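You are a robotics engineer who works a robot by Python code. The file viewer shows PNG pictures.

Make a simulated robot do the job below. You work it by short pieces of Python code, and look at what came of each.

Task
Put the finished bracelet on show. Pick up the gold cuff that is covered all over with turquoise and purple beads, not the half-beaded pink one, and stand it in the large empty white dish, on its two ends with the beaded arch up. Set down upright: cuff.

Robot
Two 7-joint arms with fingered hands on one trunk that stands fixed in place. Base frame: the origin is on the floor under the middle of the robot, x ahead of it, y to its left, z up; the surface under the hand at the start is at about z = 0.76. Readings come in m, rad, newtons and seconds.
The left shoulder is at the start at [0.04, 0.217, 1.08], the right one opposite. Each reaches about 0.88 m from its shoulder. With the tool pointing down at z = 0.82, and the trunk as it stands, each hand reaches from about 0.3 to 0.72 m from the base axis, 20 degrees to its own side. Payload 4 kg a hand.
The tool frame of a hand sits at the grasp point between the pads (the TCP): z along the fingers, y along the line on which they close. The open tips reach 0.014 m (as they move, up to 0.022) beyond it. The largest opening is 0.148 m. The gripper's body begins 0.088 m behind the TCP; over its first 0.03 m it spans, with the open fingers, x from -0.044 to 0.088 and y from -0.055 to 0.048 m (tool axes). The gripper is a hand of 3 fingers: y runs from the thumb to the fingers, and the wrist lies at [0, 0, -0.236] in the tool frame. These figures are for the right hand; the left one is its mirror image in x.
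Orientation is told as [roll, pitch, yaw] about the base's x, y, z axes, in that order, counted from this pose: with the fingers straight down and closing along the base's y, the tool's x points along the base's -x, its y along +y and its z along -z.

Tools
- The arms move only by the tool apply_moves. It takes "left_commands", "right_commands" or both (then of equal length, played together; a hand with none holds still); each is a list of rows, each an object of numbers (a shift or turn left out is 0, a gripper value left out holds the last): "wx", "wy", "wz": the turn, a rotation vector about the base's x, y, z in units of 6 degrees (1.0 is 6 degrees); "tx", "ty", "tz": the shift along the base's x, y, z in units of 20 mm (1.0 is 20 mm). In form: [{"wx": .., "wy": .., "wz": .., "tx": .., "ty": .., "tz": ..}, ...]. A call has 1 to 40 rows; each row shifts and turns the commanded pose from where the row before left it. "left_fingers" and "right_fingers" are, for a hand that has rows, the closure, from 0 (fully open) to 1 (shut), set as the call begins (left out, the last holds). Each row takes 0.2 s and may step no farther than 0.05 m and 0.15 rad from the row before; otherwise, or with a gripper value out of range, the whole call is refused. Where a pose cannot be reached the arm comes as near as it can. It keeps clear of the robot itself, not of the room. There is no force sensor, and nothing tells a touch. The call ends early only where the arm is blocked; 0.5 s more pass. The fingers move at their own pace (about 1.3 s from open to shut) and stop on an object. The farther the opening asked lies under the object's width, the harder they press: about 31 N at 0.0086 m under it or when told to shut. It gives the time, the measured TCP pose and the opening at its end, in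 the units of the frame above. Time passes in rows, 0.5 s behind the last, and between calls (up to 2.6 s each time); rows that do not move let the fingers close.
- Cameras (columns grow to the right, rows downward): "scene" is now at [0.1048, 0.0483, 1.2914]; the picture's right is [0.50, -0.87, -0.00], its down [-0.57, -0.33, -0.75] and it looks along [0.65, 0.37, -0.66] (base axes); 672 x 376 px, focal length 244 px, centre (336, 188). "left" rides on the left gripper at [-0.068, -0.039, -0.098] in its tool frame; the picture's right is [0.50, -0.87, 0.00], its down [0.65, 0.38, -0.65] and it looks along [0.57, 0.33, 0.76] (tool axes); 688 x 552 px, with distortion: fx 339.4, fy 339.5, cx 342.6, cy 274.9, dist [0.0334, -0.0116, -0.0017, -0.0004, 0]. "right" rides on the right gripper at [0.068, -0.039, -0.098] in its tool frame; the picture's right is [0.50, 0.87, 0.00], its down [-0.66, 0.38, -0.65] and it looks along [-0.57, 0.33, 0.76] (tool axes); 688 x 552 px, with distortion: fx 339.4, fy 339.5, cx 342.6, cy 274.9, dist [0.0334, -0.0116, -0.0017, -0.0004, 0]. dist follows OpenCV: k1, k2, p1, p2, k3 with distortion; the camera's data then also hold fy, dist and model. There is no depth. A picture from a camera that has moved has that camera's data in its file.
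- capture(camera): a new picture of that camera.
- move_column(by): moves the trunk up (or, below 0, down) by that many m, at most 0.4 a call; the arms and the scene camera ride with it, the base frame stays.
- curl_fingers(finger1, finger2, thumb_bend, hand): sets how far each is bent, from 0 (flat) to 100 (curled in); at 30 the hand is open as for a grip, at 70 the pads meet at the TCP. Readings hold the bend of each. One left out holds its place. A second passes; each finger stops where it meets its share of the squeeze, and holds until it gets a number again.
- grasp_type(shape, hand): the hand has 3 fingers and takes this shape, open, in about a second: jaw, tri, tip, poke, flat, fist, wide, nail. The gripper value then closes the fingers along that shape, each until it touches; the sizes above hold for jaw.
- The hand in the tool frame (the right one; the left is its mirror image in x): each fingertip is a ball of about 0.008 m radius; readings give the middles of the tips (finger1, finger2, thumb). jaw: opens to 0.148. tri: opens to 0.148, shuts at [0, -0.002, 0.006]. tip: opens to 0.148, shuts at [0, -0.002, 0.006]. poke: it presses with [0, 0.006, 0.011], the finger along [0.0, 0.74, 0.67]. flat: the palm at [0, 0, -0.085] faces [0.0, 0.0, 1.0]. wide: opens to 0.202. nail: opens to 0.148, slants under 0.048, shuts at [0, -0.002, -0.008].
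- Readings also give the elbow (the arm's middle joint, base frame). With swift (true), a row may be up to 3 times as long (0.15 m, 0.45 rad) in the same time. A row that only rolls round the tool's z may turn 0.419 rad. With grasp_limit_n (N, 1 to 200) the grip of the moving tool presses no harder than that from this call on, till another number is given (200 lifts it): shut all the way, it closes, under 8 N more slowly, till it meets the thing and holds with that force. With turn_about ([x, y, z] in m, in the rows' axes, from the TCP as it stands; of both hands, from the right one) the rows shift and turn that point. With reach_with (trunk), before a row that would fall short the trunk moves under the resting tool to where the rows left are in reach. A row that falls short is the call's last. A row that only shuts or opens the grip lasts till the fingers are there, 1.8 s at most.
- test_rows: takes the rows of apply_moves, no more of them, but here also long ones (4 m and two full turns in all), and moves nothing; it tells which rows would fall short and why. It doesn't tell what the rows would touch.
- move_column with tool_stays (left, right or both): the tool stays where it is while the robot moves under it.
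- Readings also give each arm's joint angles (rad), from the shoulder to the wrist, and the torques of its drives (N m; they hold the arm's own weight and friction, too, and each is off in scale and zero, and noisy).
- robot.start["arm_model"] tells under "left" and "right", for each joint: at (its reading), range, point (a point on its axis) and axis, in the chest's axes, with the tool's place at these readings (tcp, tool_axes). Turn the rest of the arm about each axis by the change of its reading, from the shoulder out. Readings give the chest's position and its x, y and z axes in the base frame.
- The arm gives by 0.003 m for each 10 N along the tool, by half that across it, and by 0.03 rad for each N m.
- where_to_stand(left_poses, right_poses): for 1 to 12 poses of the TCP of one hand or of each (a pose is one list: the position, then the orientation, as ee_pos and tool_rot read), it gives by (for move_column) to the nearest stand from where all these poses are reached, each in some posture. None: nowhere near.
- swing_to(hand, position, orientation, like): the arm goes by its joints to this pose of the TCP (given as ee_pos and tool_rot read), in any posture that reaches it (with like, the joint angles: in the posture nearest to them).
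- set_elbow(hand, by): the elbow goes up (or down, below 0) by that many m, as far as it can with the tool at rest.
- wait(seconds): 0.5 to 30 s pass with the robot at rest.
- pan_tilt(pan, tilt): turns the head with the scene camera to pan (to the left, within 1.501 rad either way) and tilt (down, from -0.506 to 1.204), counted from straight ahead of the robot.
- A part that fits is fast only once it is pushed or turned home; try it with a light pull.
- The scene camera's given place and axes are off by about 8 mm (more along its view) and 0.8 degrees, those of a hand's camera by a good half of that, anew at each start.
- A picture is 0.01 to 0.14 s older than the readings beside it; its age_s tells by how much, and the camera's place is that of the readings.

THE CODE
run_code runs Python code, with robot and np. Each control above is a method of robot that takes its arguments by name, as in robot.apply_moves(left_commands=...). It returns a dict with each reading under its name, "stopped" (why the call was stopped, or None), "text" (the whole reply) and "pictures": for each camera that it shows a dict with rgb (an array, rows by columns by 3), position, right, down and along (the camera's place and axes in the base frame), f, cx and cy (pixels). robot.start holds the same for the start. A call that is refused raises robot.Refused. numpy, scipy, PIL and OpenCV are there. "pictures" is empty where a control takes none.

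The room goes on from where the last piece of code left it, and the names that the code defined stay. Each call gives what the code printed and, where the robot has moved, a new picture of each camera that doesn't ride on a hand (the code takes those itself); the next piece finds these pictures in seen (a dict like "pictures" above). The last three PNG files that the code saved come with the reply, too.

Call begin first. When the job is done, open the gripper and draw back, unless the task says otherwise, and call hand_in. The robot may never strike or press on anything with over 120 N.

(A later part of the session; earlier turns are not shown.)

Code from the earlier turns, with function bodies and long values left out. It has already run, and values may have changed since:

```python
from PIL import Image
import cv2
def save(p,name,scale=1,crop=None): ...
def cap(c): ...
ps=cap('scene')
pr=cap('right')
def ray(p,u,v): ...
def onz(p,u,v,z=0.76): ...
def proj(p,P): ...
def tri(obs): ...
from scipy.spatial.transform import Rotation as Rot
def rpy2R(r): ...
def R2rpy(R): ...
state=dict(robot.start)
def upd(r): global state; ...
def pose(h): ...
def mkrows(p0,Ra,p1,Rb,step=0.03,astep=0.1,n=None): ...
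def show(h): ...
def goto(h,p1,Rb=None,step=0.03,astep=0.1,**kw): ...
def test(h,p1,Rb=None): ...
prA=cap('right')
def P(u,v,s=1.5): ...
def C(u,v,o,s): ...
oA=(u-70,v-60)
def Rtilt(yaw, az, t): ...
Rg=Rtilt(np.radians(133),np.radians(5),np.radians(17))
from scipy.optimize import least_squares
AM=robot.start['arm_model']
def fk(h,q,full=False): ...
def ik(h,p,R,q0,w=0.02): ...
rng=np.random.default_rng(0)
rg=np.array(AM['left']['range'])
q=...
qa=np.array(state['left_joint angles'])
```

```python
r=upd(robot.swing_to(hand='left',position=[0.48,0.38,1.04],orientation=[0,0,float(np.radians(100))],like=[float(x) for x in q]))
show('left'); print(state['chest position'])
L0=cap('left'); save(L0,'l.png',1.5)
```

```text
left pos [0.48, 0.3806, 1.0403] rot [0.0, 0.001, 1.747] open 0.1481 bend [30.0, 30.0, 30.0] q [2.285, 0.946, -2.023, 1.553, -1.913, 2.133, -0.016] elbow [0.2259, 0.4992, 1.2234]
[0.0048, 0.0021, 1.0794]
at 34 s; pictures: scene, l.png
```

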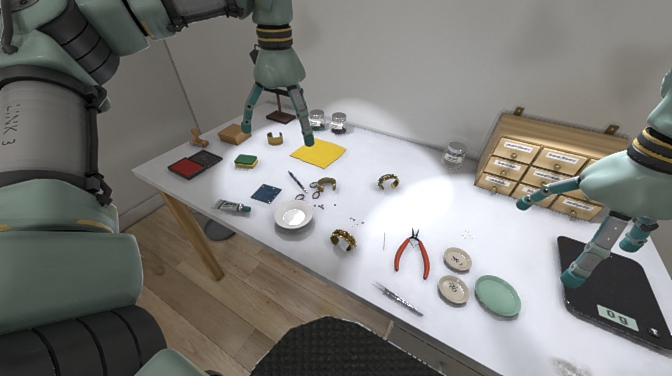

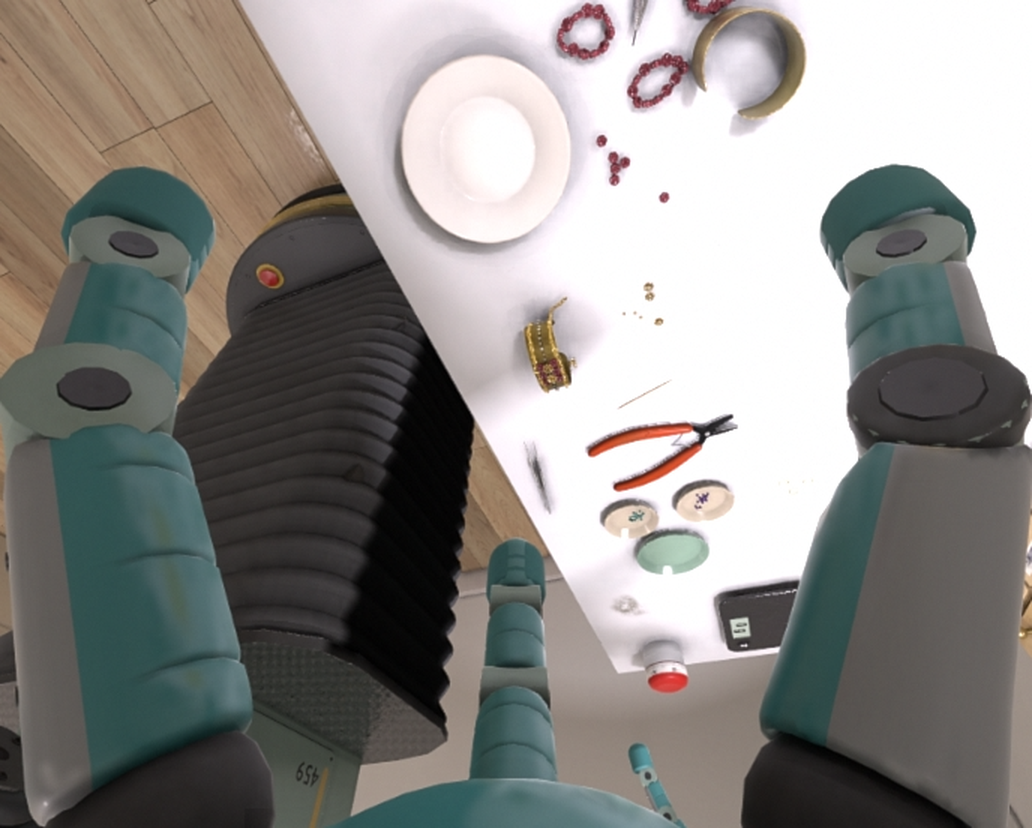

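```python
goto('left',[0.46,0.40,0.90],rpy2R([0,0,np.radians(133)]))
L1=cap('left'); save(L1,'l1.png',1.5)
goto('left',[0.42,0.36,0.90],rpy2R([0,0,np.radians(215)]),astep=0.14)
L2=cap('left'); save(L2,'l2.png',1.5)
```

```text
left pos [0.4594, 0.399, 0.8991] rot [-0.001, 0.003, 2.318] open 0.1481 bend [30.0, 30.0, 30.0] q [1.97, 1.131, -1.929, 1.782, -2.005, 1.869, 0.771] elbow [0.2105, 0.5367, 1.1413]
left pos [0.4196, 0.3604, 0.9013] rot [0.001, -0.002, -2.531] open 0.1481 bend [30.0, 30.0, 30.0] q [1.838, 1.171, -1.723, 1.991, -2.087, 1.972, 2.351] elbow [0.2038, 0.5399, 1.1251]
at 39 s; pictures: scene, l1.png, l2.png
```

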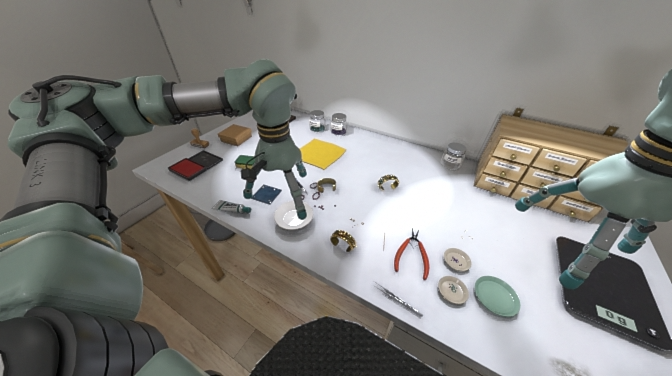

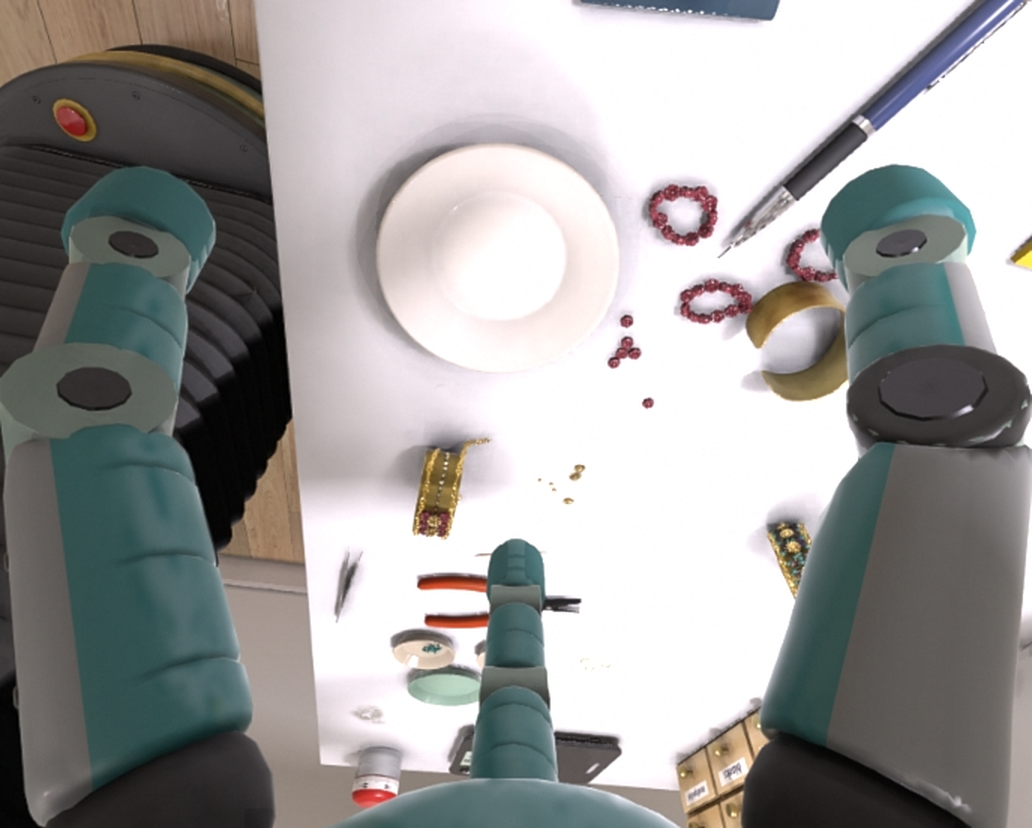

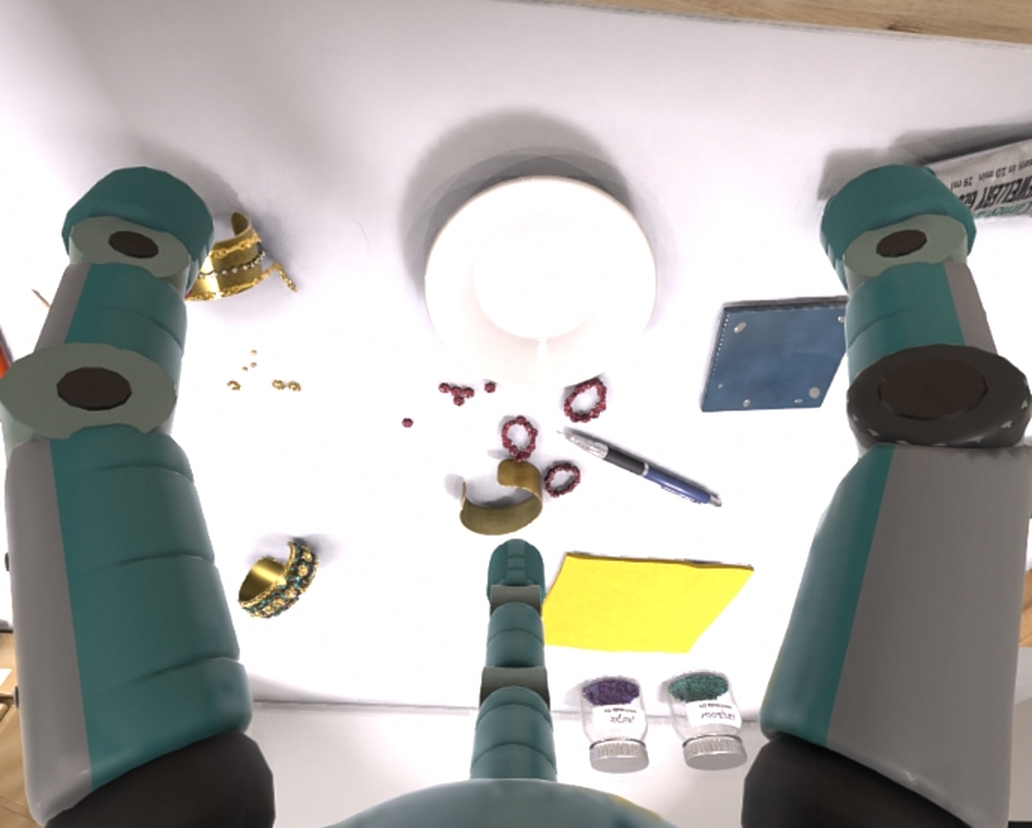

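```python
def snap(c,h=None):
    r=robot.capture(camera=c); p=dict(r['pictures'][c])
    if c!='scene':
        upd(r); p['tp'],p['tR']=pose(c); p['tips']=np.array(state[c+'_fingertips'])
    return p
L2['tp'],L2['tR']=pose('left')
L1['tp'],L1['tR']=np.array([0.4594, 0.399, 0.8991]),rpy2R([-0.001, 0.003, 2.318])
L0['tp'],L0['tR']=np.array([0.48, 0.3806, 1.0403]),rpy2R([0.0, 0.001, 1.747])
goto('left',[0.63,0.20,0.90],Rtilt(np.radians(215),0,np.radians(5)))
L3=snap('left'); save(L3,'l1.png',1.5)
goto('left',[0.69,0.22,0.90],Rtilt(np.radians(133),np.radians(5),np.radians(17)),astep=0.14)
L4=snap('left'); save(L4,'l2.png',1.5)
goto('left',[0.72,0.21,0.90],Rtilt(np.radians(70),np.radians(0),np.radians(22)),astep=0.14)
L5=snap('left'); save(L5,'l3.png',1.5)
```

```text
left pos [0.6319, 0.1987, 0.899] rot [0.047, 0.069, -2.527] open 0.1481 bend [30.0, 30.0, 30.0] q [1.738, 0.471, -1.702, 1.185, -2.046, 1.827, 2.314] elbow [0.3729, 0.3547, 1.1321]
left pos [0.6906, 0.2216, 0.8998] rot [-0.233, 0.178, 2.298] open 0.1481 bend [30.0, 30.0, 30.0] q [1.766, 0.466, -1.81, 1.119, -1.998, 1.536, 0.96] elbow [0.3757, 0.3526, 1.1374]
left pos [0.7204, 0.211, 0.9003] rot [-0.359, -0.127, 1.247] open 0.1481 bend [30.0, 30.0, 30.0] q [1.773, 0.421, -1.866, 1.049, -1.927, 1.381, -0.094] elbow [0.3818, 0.3374, 1.1428]
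at 47 s; pictures: scene, l1.png, l2.png, l3.png
```

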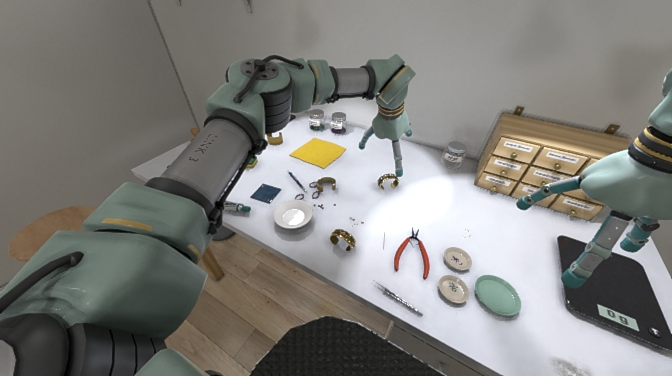

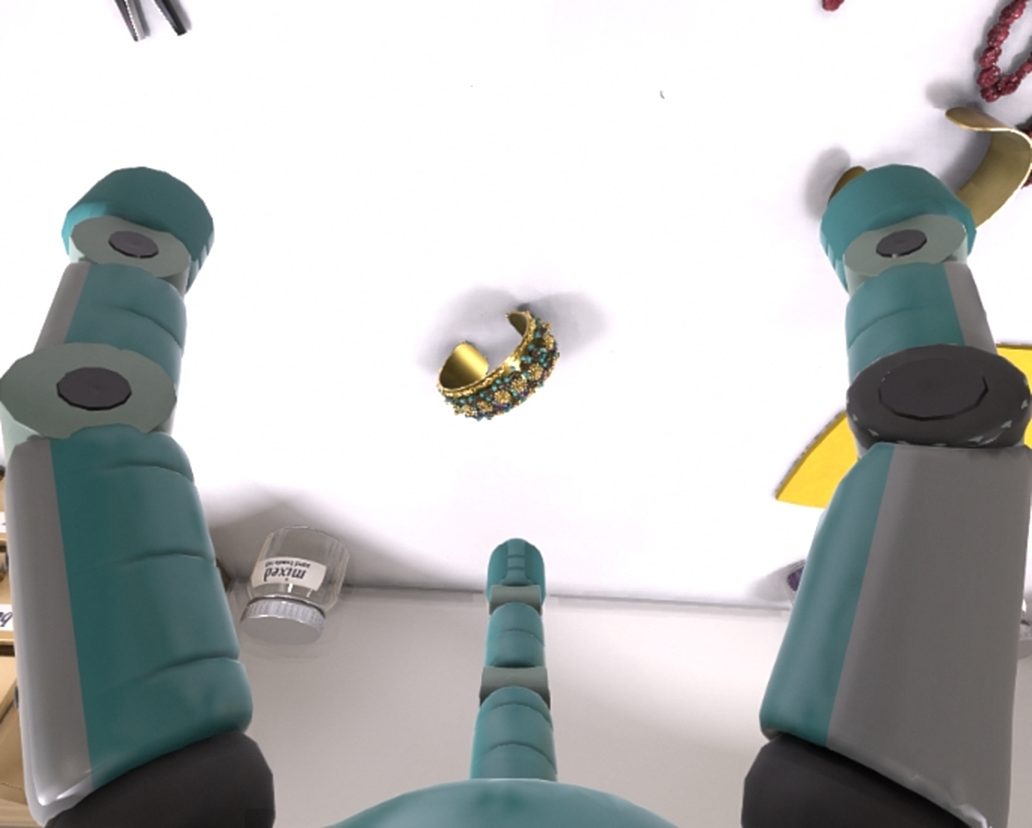

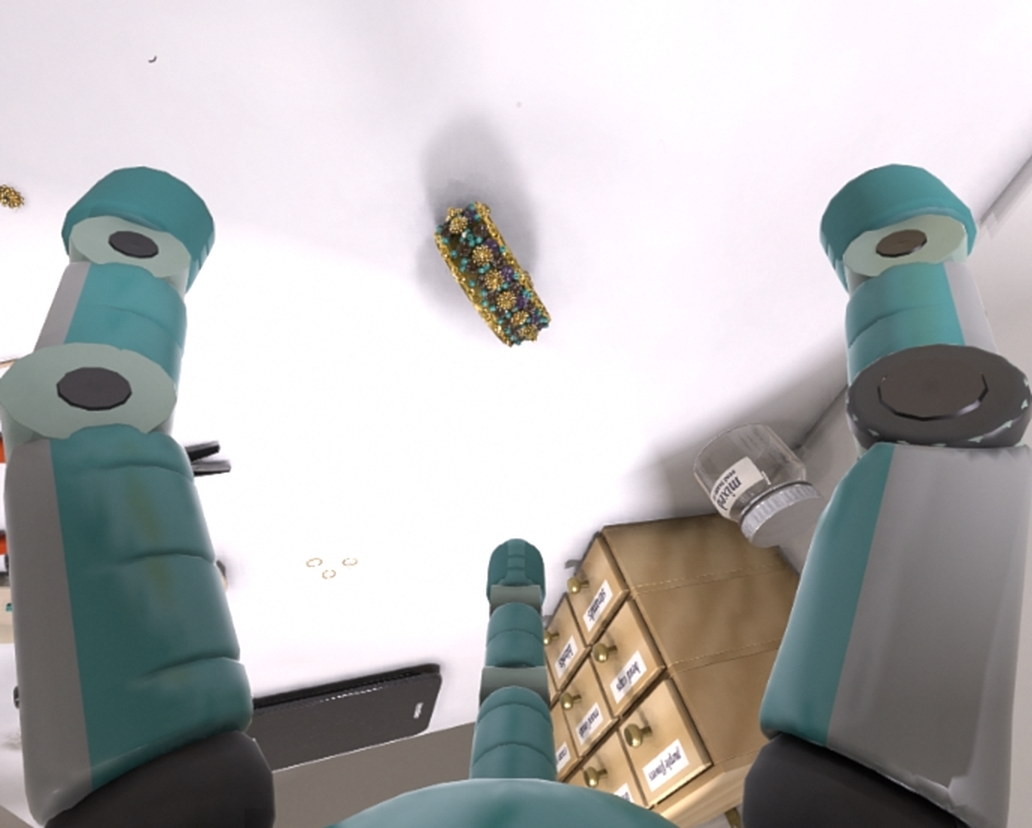

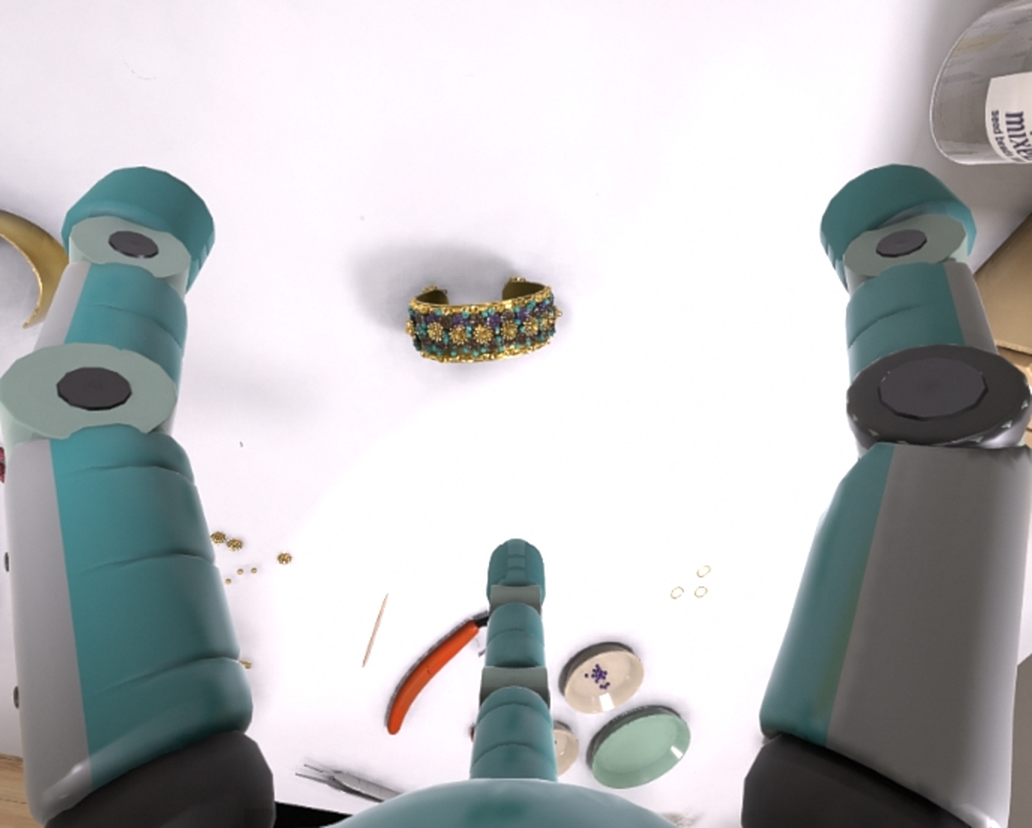

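```python
o3=(277,187);o4=(275,128);o5=(262,160)
save(L3,'l1.png',9,(o3[0],o3[1],o3[0]+110,o3[1]+110))
save(L4,'l2.png',9,(o4[0],o4[1],o4[0]+110,o4[1]+110))
save(L5,'l3.png',9,(o5[0],o5[1],o5[0]+120,o5[1]+100))
```

```text
at 47 s; pictures: l1.png, l2.png, l3.png
```

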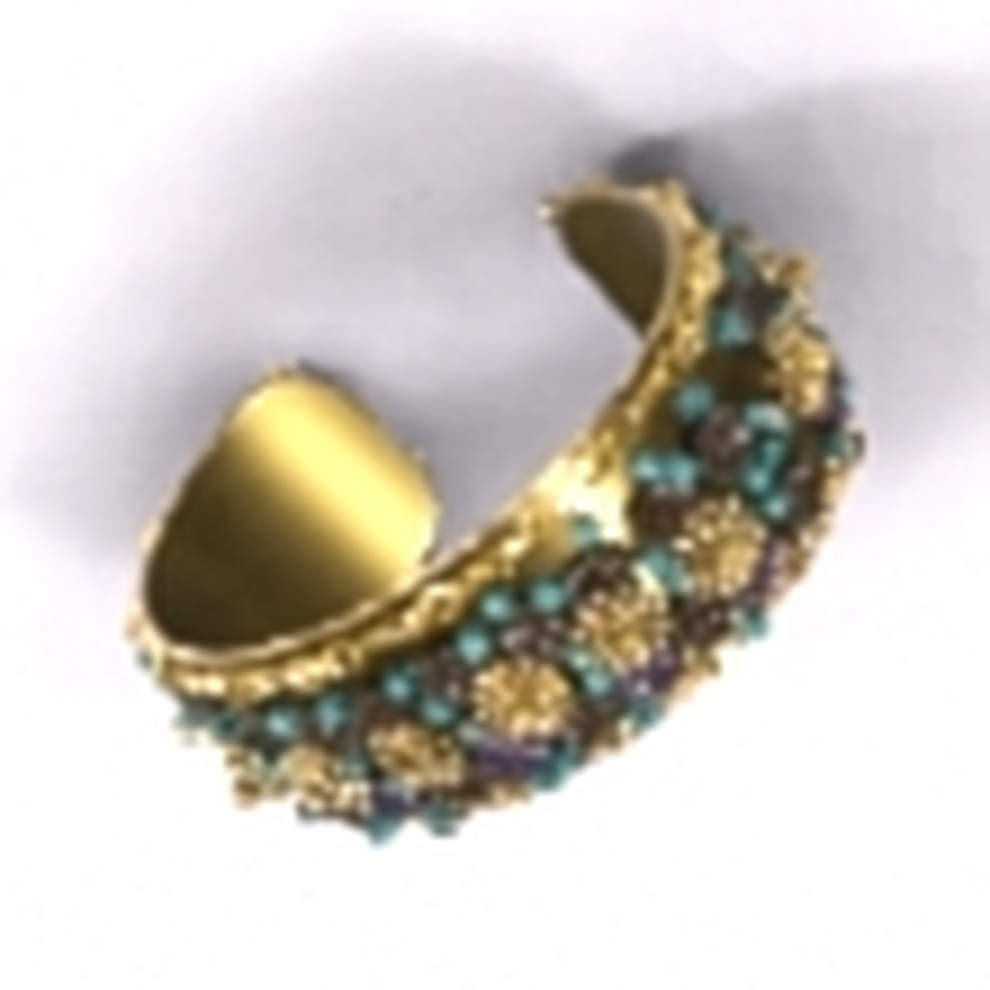

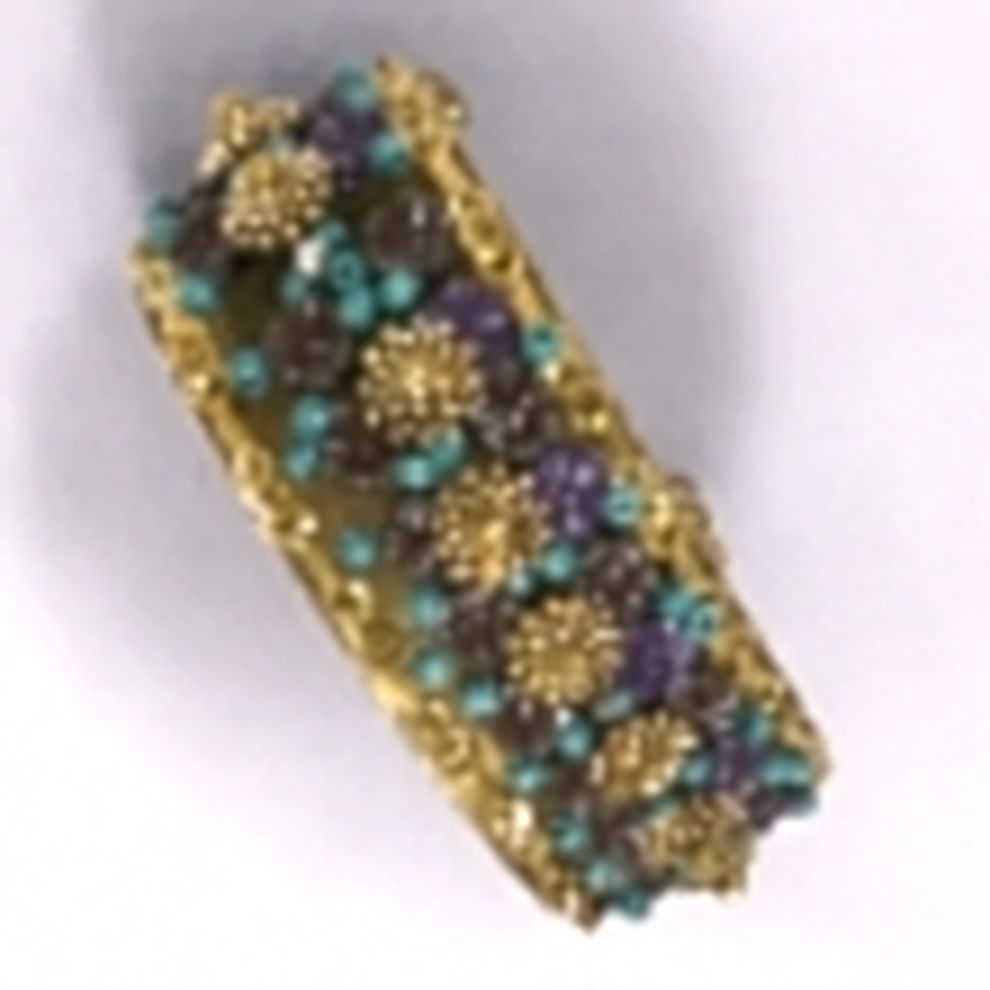

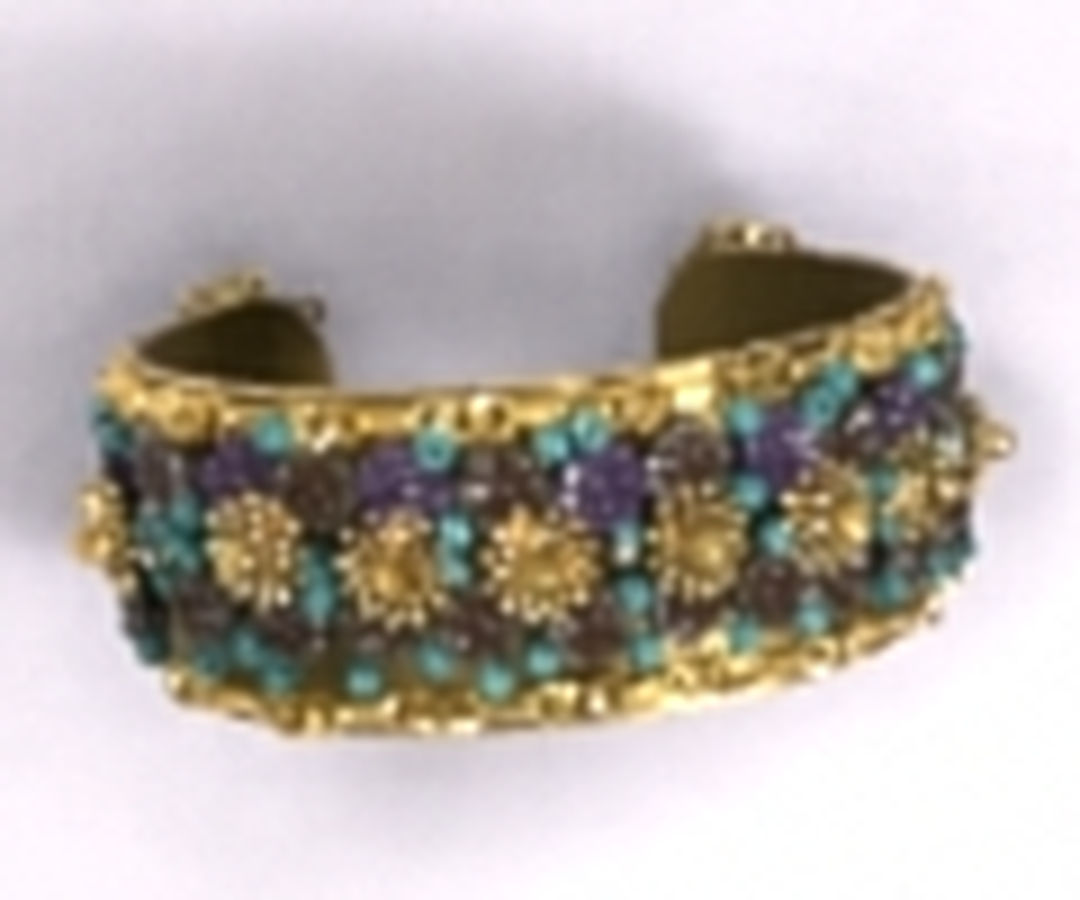

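```python
views={'L0':L0,'L1':L1,'L2':L2,'L3':L3,'L4':L4,'L5':L5,'R0':pr,'RA':prA}
obs={}
def add(n,**kw): obs.setdefault(n,{}).update(kw)
def c3(u,v): return C(u,v,o3,9)
def c4(u,v): return C(u,v,o4,9)
def c5(u,v): return C(u,v,o5,9)
for n,a,b,c in [('F1',(805,365),(275,195),(100,520)),('F2',(718,548),(420,378),(255,545)),('F3',(620,620),(488,525),(397,570)),('F4',(522,695),(563,650),(540,560)),('F5',(412,752),(645,755),(700,545)),('F6',(318,775),(695,840),(828,515)),
 ('b1',(585,530),(357,548),(366,680)),('b2',(547,595),(428,606),(436,659)),('b3',(497,605),(431,667),(496,679)),('b4',(473,645),(481,697),(543,660)),('b5',(400,688),(527,775),(648,652)),('b6',(438,711),(573,738),(634,593)),
 ('c1',(755,628),(540,343),(274,432)),('c2',(645,715),(622,505),(434,449))]:
    add(n,L3=c3(*a),L4=c4(*b),L5=c5(*c))
add('F2',RA=C(668,442,oA,7));add('F3',RA=C(602,478,oA,7));add('F4',RA=C(527,497,oA,7));add('F5',RA=C(445,508,oA,7))
add('speck',L3=P(662,95),L4=P(153,59),L5=P(241,444),RA=P(697,359))
add('gb',L0=P(659,321),L1=P(568,501),L2=P(234,385),L5=P(284,558),R0=P(609,253),RA=P(696,244))
add('pb',L0=P(664,197),L1=P(648,402),L2=P(407,423),R0=P(685,324),RA=P(800,355))
add('pb2',L0=P(601,140),L1=P(626,321),L2=P(490,387),R0=P(752,320))
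add('pen',L0=P(633,44),L1=P(720,257),L2=P(557,431))
add('r1',L4=P(314,563),L5=P(677,593),R0=P(269,196))
add('r2',L4=P(349,562),L5=P(703,571),R0=P(255,221))
add('r3',L4=P(329,574),L5=P(701,592),R0=P(242,195))
add('t1',L0=P(671,380),L5=P(387,594),R0=P(542,218),RA=P(588,186))
add('t2',L0=P(619,407),L5=P(363,666),R0=P(562,132),RA=P(637,20))
add('y1',L2=P(566,552),R0=P(686,458),RA=P(769,532))
add('y2',L3=P(776,498),R0=P(599,526),RA=P(640,610))
def corr(p,x,y=None):
    Rc=np.stack([p['right'],p['down'],p['along']],1)
    pos=np.array(p['position'])+Rc@x[:3]; Rc=Rc@Rot.from_rotvec(x[3:6]).as_matrix()
    if y is not None:
        pos=pos+y[:3]; Rc=Rot.from_rotvec(y[3:6]).as_matrix()@Rc
    q=dict(p); q.update(position=pos,right=Rc[:,0],down=Rc[:,1],along=Rc[:,2]); return q
def bundle(sp=0.0005,sa=0.0015):
    names=list(obs); vn=list(views)
    X0=np.array([tri([(views[k],*uv) for k,uv in obs[n].items()])[0] for n in names])
    def unpack(x):
        Y=x[12:12+6*len(vn)].reshape(-1,6); X=x[12+6*len(vn):].reshape(-1,3)
        V={k:corr(views[k],x[:6] if k[0]=='L' else x[6:12],Y[i]) for i,k in enumerate(vn)}
        return V,X,Y
    def f(x):
        V,X,Y=unpack(x); r=[]
        for k in vn:
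            idx=[i for i,n in enumerate(names) if k in obs[n]]
            r+=list(((proj(V[k],X[idx])-np.array([obs[names[i]][k] for i in idx]))/0.6).ravel())
        r+=list(x[:12]/np.array(([0.004]*3+[0.008]*3)*2))
        r+=list((Y/np.array([sp]*3+[sa]*3)).ravel())
        return np.array(r)
    s=least_squares(f,np.r_[np.zeros(12+6*len(vn)),X0.ravel()],loss='soft_l1',x_scale=0.001)
    V,X,Y=unpack(s.x); cov=np.linalg.inv(s.jac.T@s.jac)
    print('L',s.x[:6],'+-',np.sqrt(np.diag(cov))[:6]); print('R',s.x[6:12],'cost',s.cost)
    for n,x in zip(names,X): print(n,x,[ (k,np.round(np.linalg.norm(proj(V[k],x)[0]-uv),1).item()) for k,uv in obs[n].items()])
    print(Y)
    return s.x[:6],s.x[6:12],V,dict(zip(names,X))
xL,xR,V,XP=bundle()
```

```text
L [ 0.001  -0.0007 -0.0037 -0.0072 -0.0102 -0.0023] +- [0.0008 0.0021 0.0025 0.0032 0.0027 0.0026]
R [ 0.0015  0.0025  0.0096 -0.0069  0.0049  0.0065] cost 29.12263944862824
F1 [0.6984 0.2201 0.7886] [('L3', 0.1), ('L4', 1.5), ('L5', 1.6)]
F2 [0.7062 0.2137 0.8031] [('L3', 0.3), ('L4', 0.1), ('L5', 0.1), ('RA', 0.3)]
F3 [0.7111 0.2059 0.8082] [('L3', 0.6), ('L4', 0.1), ('L5', 0.4), ('RA', 0.6)]
F4 [0.7177 0.1983 0.8104] [('L3', 0.2), ('L4', 0.3), ('L5', 0.2), ('RA', 0.1)]
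F5 [0.7254 0.1897 0.8104] [('L3', 0.2), ('L4', 0.7), ('L5', 0.5), ('RA', 0.1)]
F6 [0.7322 0.1817 0.8076] [('L3', 0.5), ('L4', 0.9), ('L5', 0.6)]
b1 [0.703  0.2023 0.8059] [('L3', 0.0), ('L4', 0.1), ('L5', 0.1)]
b2 [0.7077 0.1999 0.8088] [('L3', 0.2), ('L4', 0.3), ('L5', 0.2)]
b3 [0.7088 0.1956 0.8093] [('L3', 0.2), ('L4', 0.1), ('L5', 0.1)]
b4 [0.7122 0.1941 0.8107] [('L3', 0.1), ('L4', 0.3), ('L5', 0.2)]
b5 [0.7169 0.1883 0.8113] [('L3', 0.1), ('L4', 0.2), ('L5', 0.2)]
b6 [0.7197 0.1915 0.8109] [('L3', 0.1), ('L4', 0.1), ('L5', 0.1)]
c1 [0.7137 0.2174 0.8043] [('L3', 0.1), ('L4', 0.2), ('L5', 0.1)]
c2 [0.7198 0.2088 0.8095] [('L3', 0.1), ('L4', 0.1), ('L5', 0.1)]
speck [0.5958 0.2514 0.7614] [('L3', 0.3), ('L4', 0.2), ('L5', 0.1), ('RA', 0.4)]
gb [0.5428 0.2002 0.762 ] [('L0', 0.6), ('L1', 0.3), ('L2', 0.4), ('L5', 0.2), ('R0', 0.2), ('RA', 0.4)]
pb [0.5632 0.3014 0.7626] [('L0', 0.1), ('L1', 0.4), ('L2', 0.4), ('R0', 0.2), ('RA', 0.1)]
pb2 [0.5299 0.3522 0.7624] [('L0', 0.2), ('L1', 0.3), ('L2', 0.1), ('R0', 0.3)]
pen [0.5594 0.3964 0.7656] [('L0', 0.3), ('L1', 0.4), ('L2', 0.4)]
r1 [ 0.6361 -0.0535  0.7622] [('L4', 0.1), ('L5', 0.1), ('R0', 0.0)]
r2 [ 0.6608 -0.0586  0.7617] [('L4', 0.3), ('L5', 0.2), ('R0', 0.4)]
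r3 [ 0.646  -0.0714  0.7619] [('L4', 0.2), ('L5', 0.3), ('R0', 0.2)]
t1 [0.5459 0.1354 0.7638] [('L0', 2.2), ('L5', 0.2), ('R0', 0.6), ('RA', 0.6)]
t2 [0.4876 0.1168 0.7622] [('L0', 2.3), ('L5', 0.4), ('R0', 0.1), ('RA', 0.3)]
y1 [0.6962 0.4235 0.7625] [('L2', 0.6), ('R0', 0.7), ('RA', 0.2)]
y2 [0.8558 0.4189 0.7592] [('L3', 0.6), ('R0', 0.7), ('RA', 0.3)]
[[-0.0001  0.      0.0001 -0.0002  0.0003 -0.0004]
 [ 0.      0.0001 -0.0001  0.0004  0.      0.0004]
 [-0.     -0.0003  0.0002 -0.0003 -0.0006 -0.0007]
 [ 0.0001  0.0005  0.0002 -0.0001 -0.      0.0009]
 [-0.0004 -0.0001 -0.0003  0.      0.0005 -0.0003]
 [ 0.0003 -0.0002 -0.0001 -0.0004 -0.0007 -0.0001]
 [-0.     -0.0002 -0.0001 -0.0008  0.0001  0.0001]
 [ 0.0001  0.0002  0.      0.0014 -0.0002 -0.0001]]
at 47 s; pictures: none, as the robot has not moved
```

```python
E=[('L3',-1,[c3(*a) for a in [(150,630),(200,660),(300,645),(400,598),(480,540),(560,460),(620,400),(660,320),(675,260),(660,205),(143,570),(180,490),(230,420)]]),
('L4',-1,[c4(*a) for a in [(138,300),(183,400),(243,505),(313,610),(383,705),(463,810),(533,885),(580,920)]]),
('L4',1,[c4(*a) for a in [(470,190),(540,310),(610,425),(760,650),(822,760)]]),
('L5',1,[c5(*a) for a in [(135,358),(200,380),(320,395),(480,390),(620,372),(750,350),(860,318),(920,290)]]),
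('L5',-1,[c5(*a) for a in [(180,695),(290,730),(440,733),(600,716),(760,688),(880,648),(935,613)]]),
('RA',-1,[C(*a,oA,7) for a in [(268,350),(290,390),(340,420),(430,432),(520,418),(600,388),(660,335),(685,280),(660,215),(280,285)]])]
def band(x,side,th=np.radians(np.linspace(-150,150,601))):
    cx,cy,cz,az,a,b,w=x[:7]; lean=x[7] if len(x)>7 else 0
    h=np.array([np.cos(az),np.sin(az),0]); l=np.array([-np.sin(az),np.cos(az),0]); z=np.array([0,0,1.])
    h,z=h*np.cos(lean)-z*np.sin(lean),z*np.cos(lean)+h*np.sin(lean)
    return np.array([cx,cy,cz])+side*w/2*h+np.outer(a*np.sin(th),l)+np.outer(b*np.cos(th),z)
def f(x):
    r=[]
    for k,sd,pts in E:
        uv=proj(V[k],band(x,sd))
        for p in pts:
            d=uv-p; i=min(np.argmin((d**2).sum(1)),len(uv)-2); t=uv[i+1]-uv[i]; t/=np.linalg.norm(t)
            r.append(d[i,0]*t[1]-d[i,1]*t[0])
    return np.array(r)
s=least_squares(f,[0.72,0.195,0.784,np.radians(42),0.03,0.023,0.024,0],x_scale=[.001]*3+[.03]+[.001]*3+[.03],diff_step=1e-4); cuff=s.x
print(cuff,np.degrees(cuff[[3,7]]),np.abs(s.fun).max(),s.fun.std())
def overlay(p,curves,name,box,sc):
    im=np.array(Image.fromarray(np.array(p['rgb']).astype(np.uint8)).crop(box).resize((int((box[2]-box[0])*sc),int((box[3]-box[1])*sc)),Image.LANCZOS))
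    for c,col in curves:
        uv=(proj(p,c)-box[:2]+.5)*sc-.5
        if len(uv)==1: cv2.circle(im,tuple(uv[0].astype(int)),4,col,-1)
        else: cv2.polylines(im,[uv.astype(np.int32)],False,col,1)
    if name: Image.fromarray(im).save(name)
    return im
cv=[(band(cuff,-1),(255,0,0)),(band(cuff,1),(0,0,255))]
ims=[overlay(V[k],cv,None,(o[0],o[1],o[0]+120,o[1]+110),5) for k,o in (('L3',o3),('L4',o4),('L5',o5),('RA',oA))]
Image.fromarray(np.vstack([np.hstack(ims[:2]),np.hstack(ims[2:])])).save('o.png')
# dish contrast enhanced
def enh(p,box,sc,lo=200):
    a=np.array(Image.fromarray(np.array(p['rgb']).astype(np.uint8)).crop(box).resize((int((box[2]-box[0])*sc),int((box[3]-box[1])*sc)),Image.LANCZOS)).astype(float)
    return np.clip((a-lo)/(255-lo)*255,0,255).astype(np.uint8)
d0=(235,10);d1=(235,80);d2=(265,95)
Image.fromarray(np.hstack([enh(L0,(d0[0],d0[1],d0[0]+190,d0[1]+190),4,190),enh(L1,(d1[0],d1[1],d1[0]+190,d1[1]+190),4,190)])).save('d.png')
Image.fromarray(enh(L2,(d2[0],d2[1],d2[0]+190,d2[1]+190),4,225)).save('d2.png')
```

```text
[0.7202 0.1942 0.7848 0.7395 0.0304 0.023  0.0245 0.0129] [42.3723  0.7404] 1.721178406698296 0.48715794770967336
at 47 s; pictures: o.png, d.png, d2.png
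```

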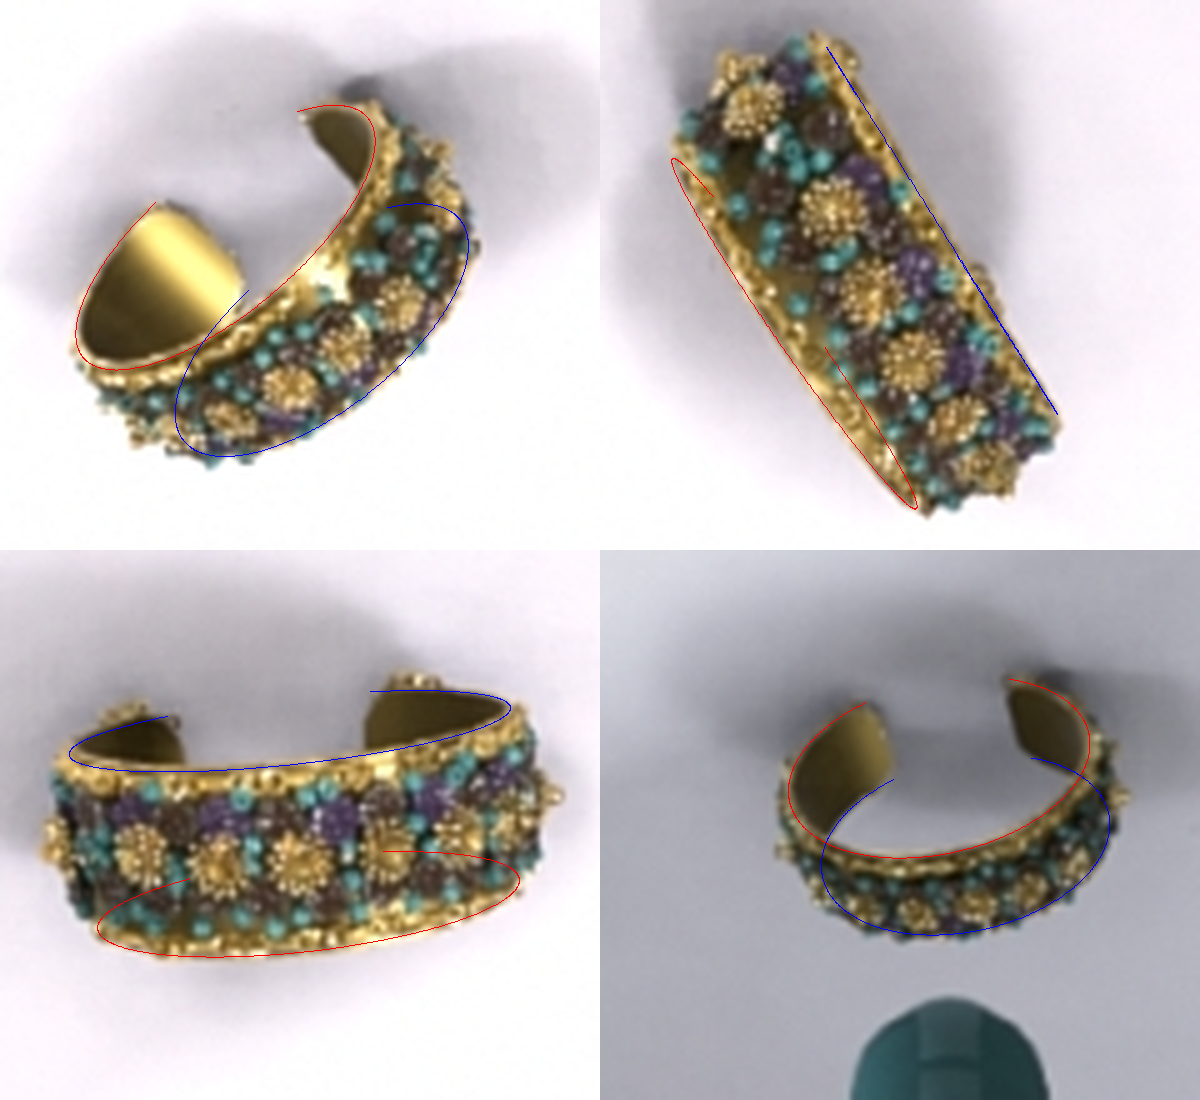

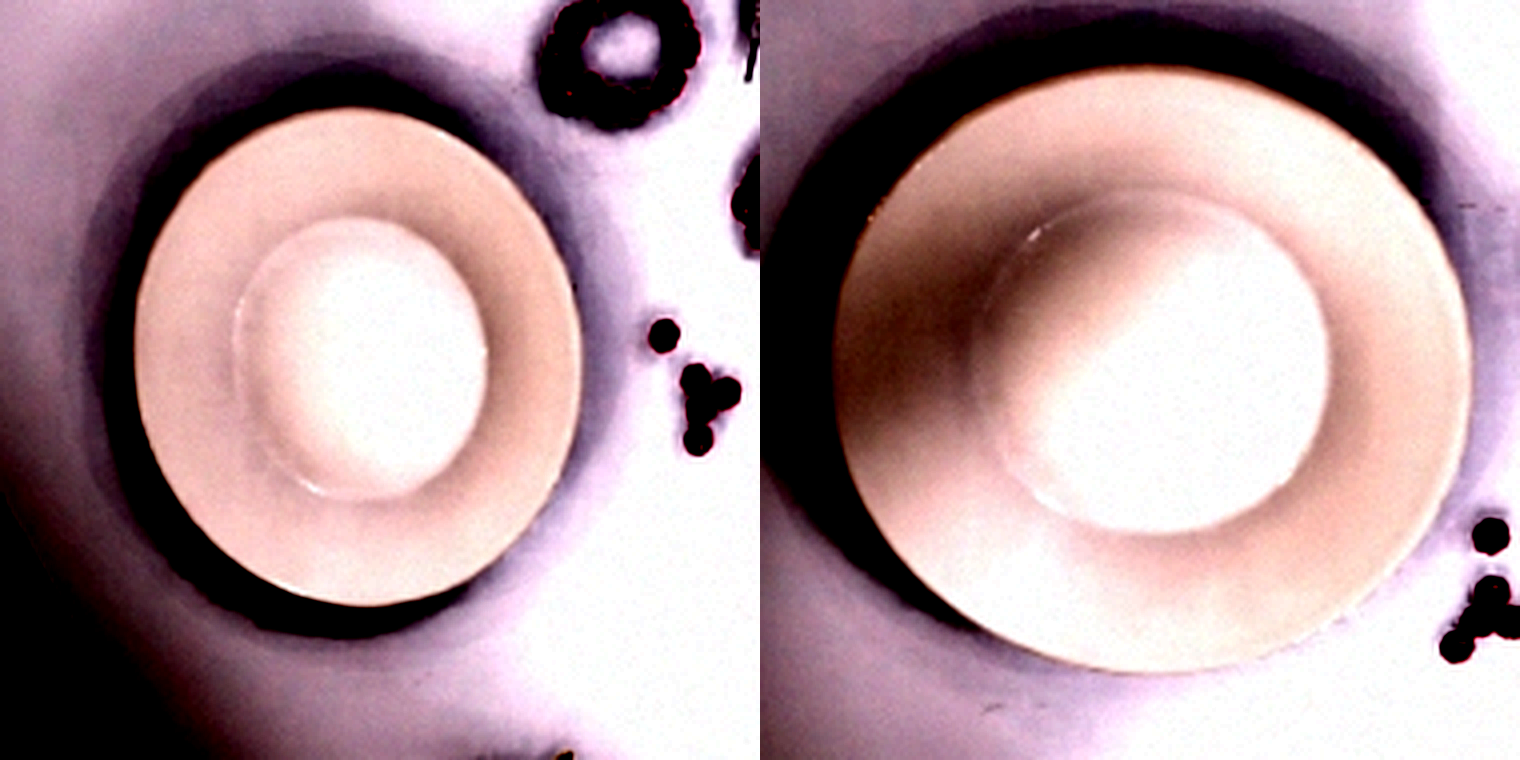

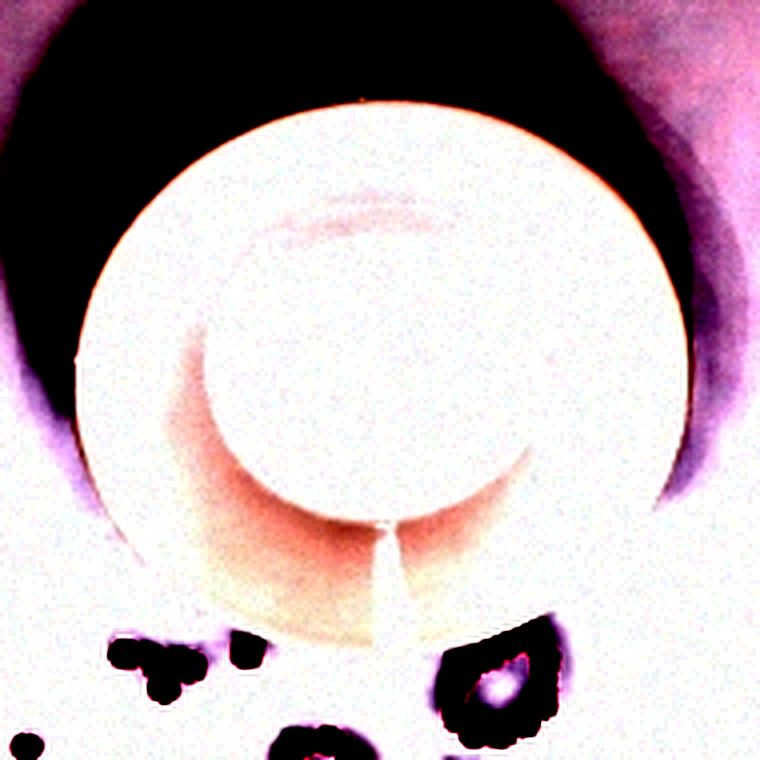

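```python
def circ(x,th=np.radians(np.linspace(0,360,721))): return np.c_[x[0]+x[3]*np.cos(th),x[1]+x[3]*np.sin(th),x[2]+0*th]
def fitc(D,x0):
    def f(x):
        r=[]
        for k,pts in D:
            uv=proj(V[k],circ(x))
            for p in pts:
                d=uv-p; i=min(np.argmin((d**2).sum(1)),len(uv)-2); t=uv[i+1]-uv[i]; t/=np.linalg.norm(t)
                r.append(d[i,0]*t[1]-d[i,1]*t[0])
        return np.array(r)
    s=least_squares(f,x0,x_scale=0.001,diff_step=1e-4); print(s.x,s.fun.std()); return s.x
A=lambda l:[C(u,v,d0,4) for u,v in l]; B=lambda l:[C(u-760,v,d1,4) for u,v in l]; D_=lambda l:[C(u,v,d2,4) for u,v in l]
rim=fitc([('L0',A([(352,106),(135,345),(368,606),(582,370),(200,172),(510,178),(522,530),(205,530)])),('L1',B([(1145,65),(834,365),(1160,675),(1473,375),(930,148),(1390,165),(940,595)])),('L2',D_([(385,100),(76,375),(691,370),(170,183),(610,185),(370,648),(110,520)]))],[0.45,0.37,0.78,0.055])
flo=fitc([('L0',A([(355,217),(234,345),(360,500),(488,360),(455,262),(455,458),(300,480)])),('L1',B([(1155,188),(972,360),(1165,534),(1329,365),(1275,238),(1282,482),(1040,497),(1035,233)])),('L2',D_([(204,365),(380,521),(250,475),(500,480),(370,200)]))],[0.45,0.37,0.77,0.03])
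cx,cy,cz,az,ca,cb,cw=cuff[:7]
H=np.array([np.cos(az),np.sin(az),0]); Lx=np.array([-np.sin(az),np.cos(az),0]); Z=np.array([0,0,1.]); Cc=np.array([cx,cy,cz])
def ell(th,off=0.0005): return (ca+off)*np.sin(th)*Lx+(cb+off)*np.cos(th)*Z
def plan(th0,wc):
    # thumb at far edge at angle th0 ; fingers on near edge, equilateral triangle of tips
    T=Cc+ell(th0)+H*wc/2
    def f(x):
        A=Cc+ell(x[0])-H*wc/2; B=Cc+ell(x[1])-H*wc/2
        return [np.linalg.norm(A-T)-np.linalg.norm(A-B),np.linalg.norm(B-T)-np.linalg.norm(A-B)]
    x=least_squares(f,[th0-0.9,th0+0.9]).x
    A=Cc+ell(x[0])-H*wc/2; B=Cc+ell(x[1])-H*wc/2; M=(A+B+T)/3
    y=(M-T)/np.linalg.norm(M-T); z=np.cross(A-T,B-T); z/=np.linalg.norm(z); z*=-np.sign(z[2]); R=np.stack([np.cross(y,z),y,z],1)
    return M-0.006*z,R,np.degrees(x),np.linalg.norm(M-T),A,B,T
for th0 in (0,5,10,15,20):
    p,R,x,r_,A_,B_,T_=plan(np.radians(th0),cw+0.016)
    q,e,ea,el=ik('left',p,R,np.array(state['left_joint angles']),0.003)
    print(th0,p,R[:,2],'tilt',np.degrees(np.arccos(-R[2,2])).round(1),x.round(0),round(r_,4),q.round(2),round(e,4), robot.where_to_stand(left_poses=[list(map(float,np.r_[p,R2rpy(R)]))])['text'])
```

```text
[0.4576 0.3733 0.7848 0.0538] 0.7627524947474701
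[0.4569 0.3731 0.7695 0.032 ] 0.5275353642138388
0 [0.7143 0.1888 0.8085] [ 0.153   0.1396 -0.9783] tilt 12.0 [-51.  51.] 0.0276 [ 1.57  0.09 -1.89  0.43 -1.94  1.59  0.63] 0.0 by: None
5 [0.7125 0.1908 0.8083] [ 0.206   0.084  -0.9749] tilt 12.9 [-45.  57.] 0.0276 [ 1.59  0.22 -1.85  0.69 -1.96  1.5   0.81] 0.0 by: None
10 [0.7107 0.1927 0.8079] [ 0.2618  0.0306 -0.9646] tilt 15.3 [-39.  63.] 0.0276 [ 1.58  0.32 -1.8   0.86 -1.99  1.42  0.93] 0.0 by: 0.0
15 [0.7089 0.1946 0.8072] [ 0.3211 -0.0206 -0.9468] tilt 18.8 [-34.  70.] 0.0277 [ 1.56  0.4  -1.74  1.   -2.04  1.34  1.04] 0.0 by: 0.0
20 [0.7072 0.1963 0.8062] [ 0.3844 -0.0693 -0.9206] tilt 23.0 [-30.  78.] 0.0278 [ 1.52  0.48 -1.67  1.12 -2.11  1.28  1.13] 0.0 by: 0.0
at 47 s; pictures: scene
```

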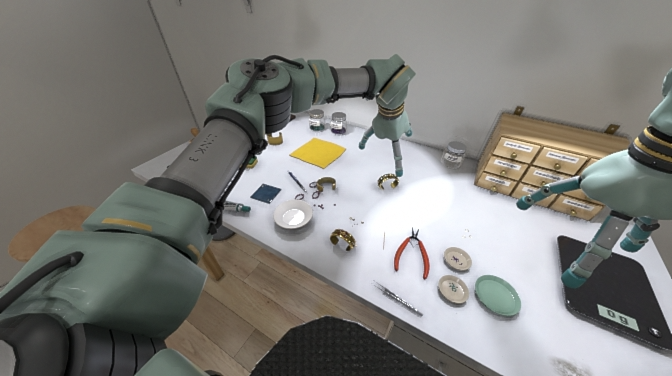

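```python
def ell(th,off=0.0013): return (ca+off)*np.sin(th)*Lx+(cb+off)*np.cos(th)*Z
pg,Rg,x,r_,A_,B_,T_=plan(np.radians(8),cw+0.016); print(pg,R2rpy(Rg),x,r_,A_,B_,T_)
goto('left',pg+[0,0,0.07],Rg,astep=0.14,left_fingers=0.5)
def ballcurves(p,rad=0.008,tp=None,tR=None,tips=None):
    out=[]
    tp=p['tp'] if tp is None else tp; tR=p['tR'] if tR is None else tR; tips=p['tips'] if tips is None else tips
    for t in tips:
        c=tp+tR@t; d=c-p['position']; D=np.linalg.norm(d); d/=D
        e1=np.cross(d,[0,0,1]); e1/=np.linalg.norm(e1); e2=np.cross(d,e1); th=np.linspace(0,2*np.pi,60)
        rr=rad*np.sqrt(1-(rad/D)**2)
        out.append((c-d*rad*rad/D+rr*(np.outer(np.cos(th),e1)+np.outer(np.sin(th),e2)),(255,255,0))); out.append((c[None],(255,255,0)))
    return out
L6=snap('left'); p=corr(L6,xL)
overlay(p,cv+ballcurves(p),'o.png',(190,140,510,400),4);
```

```text
[0.7113 0.1921 0.8091] [-0.2056  0.1251  2.3103] [-39.7996  58.4402] 0.027555619107482304 [0.7189 0.1655 0.8035] [0.687  0.2005 0.7975] [0.7322 0.2111 0.8089]
left pos [0.7097, 0.1904, 0.8807] rot [-0.21, 0.132, 2.305] open 0.0737 bend [50.0, 50.0, 50.0] q [1.721, 0.305, -1.827, 0.876, -1.96, 1.567, 0.859] elbow [0.3946, 0.2992, 1.1291]
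at 50 s; pictures: scene, o.png
```

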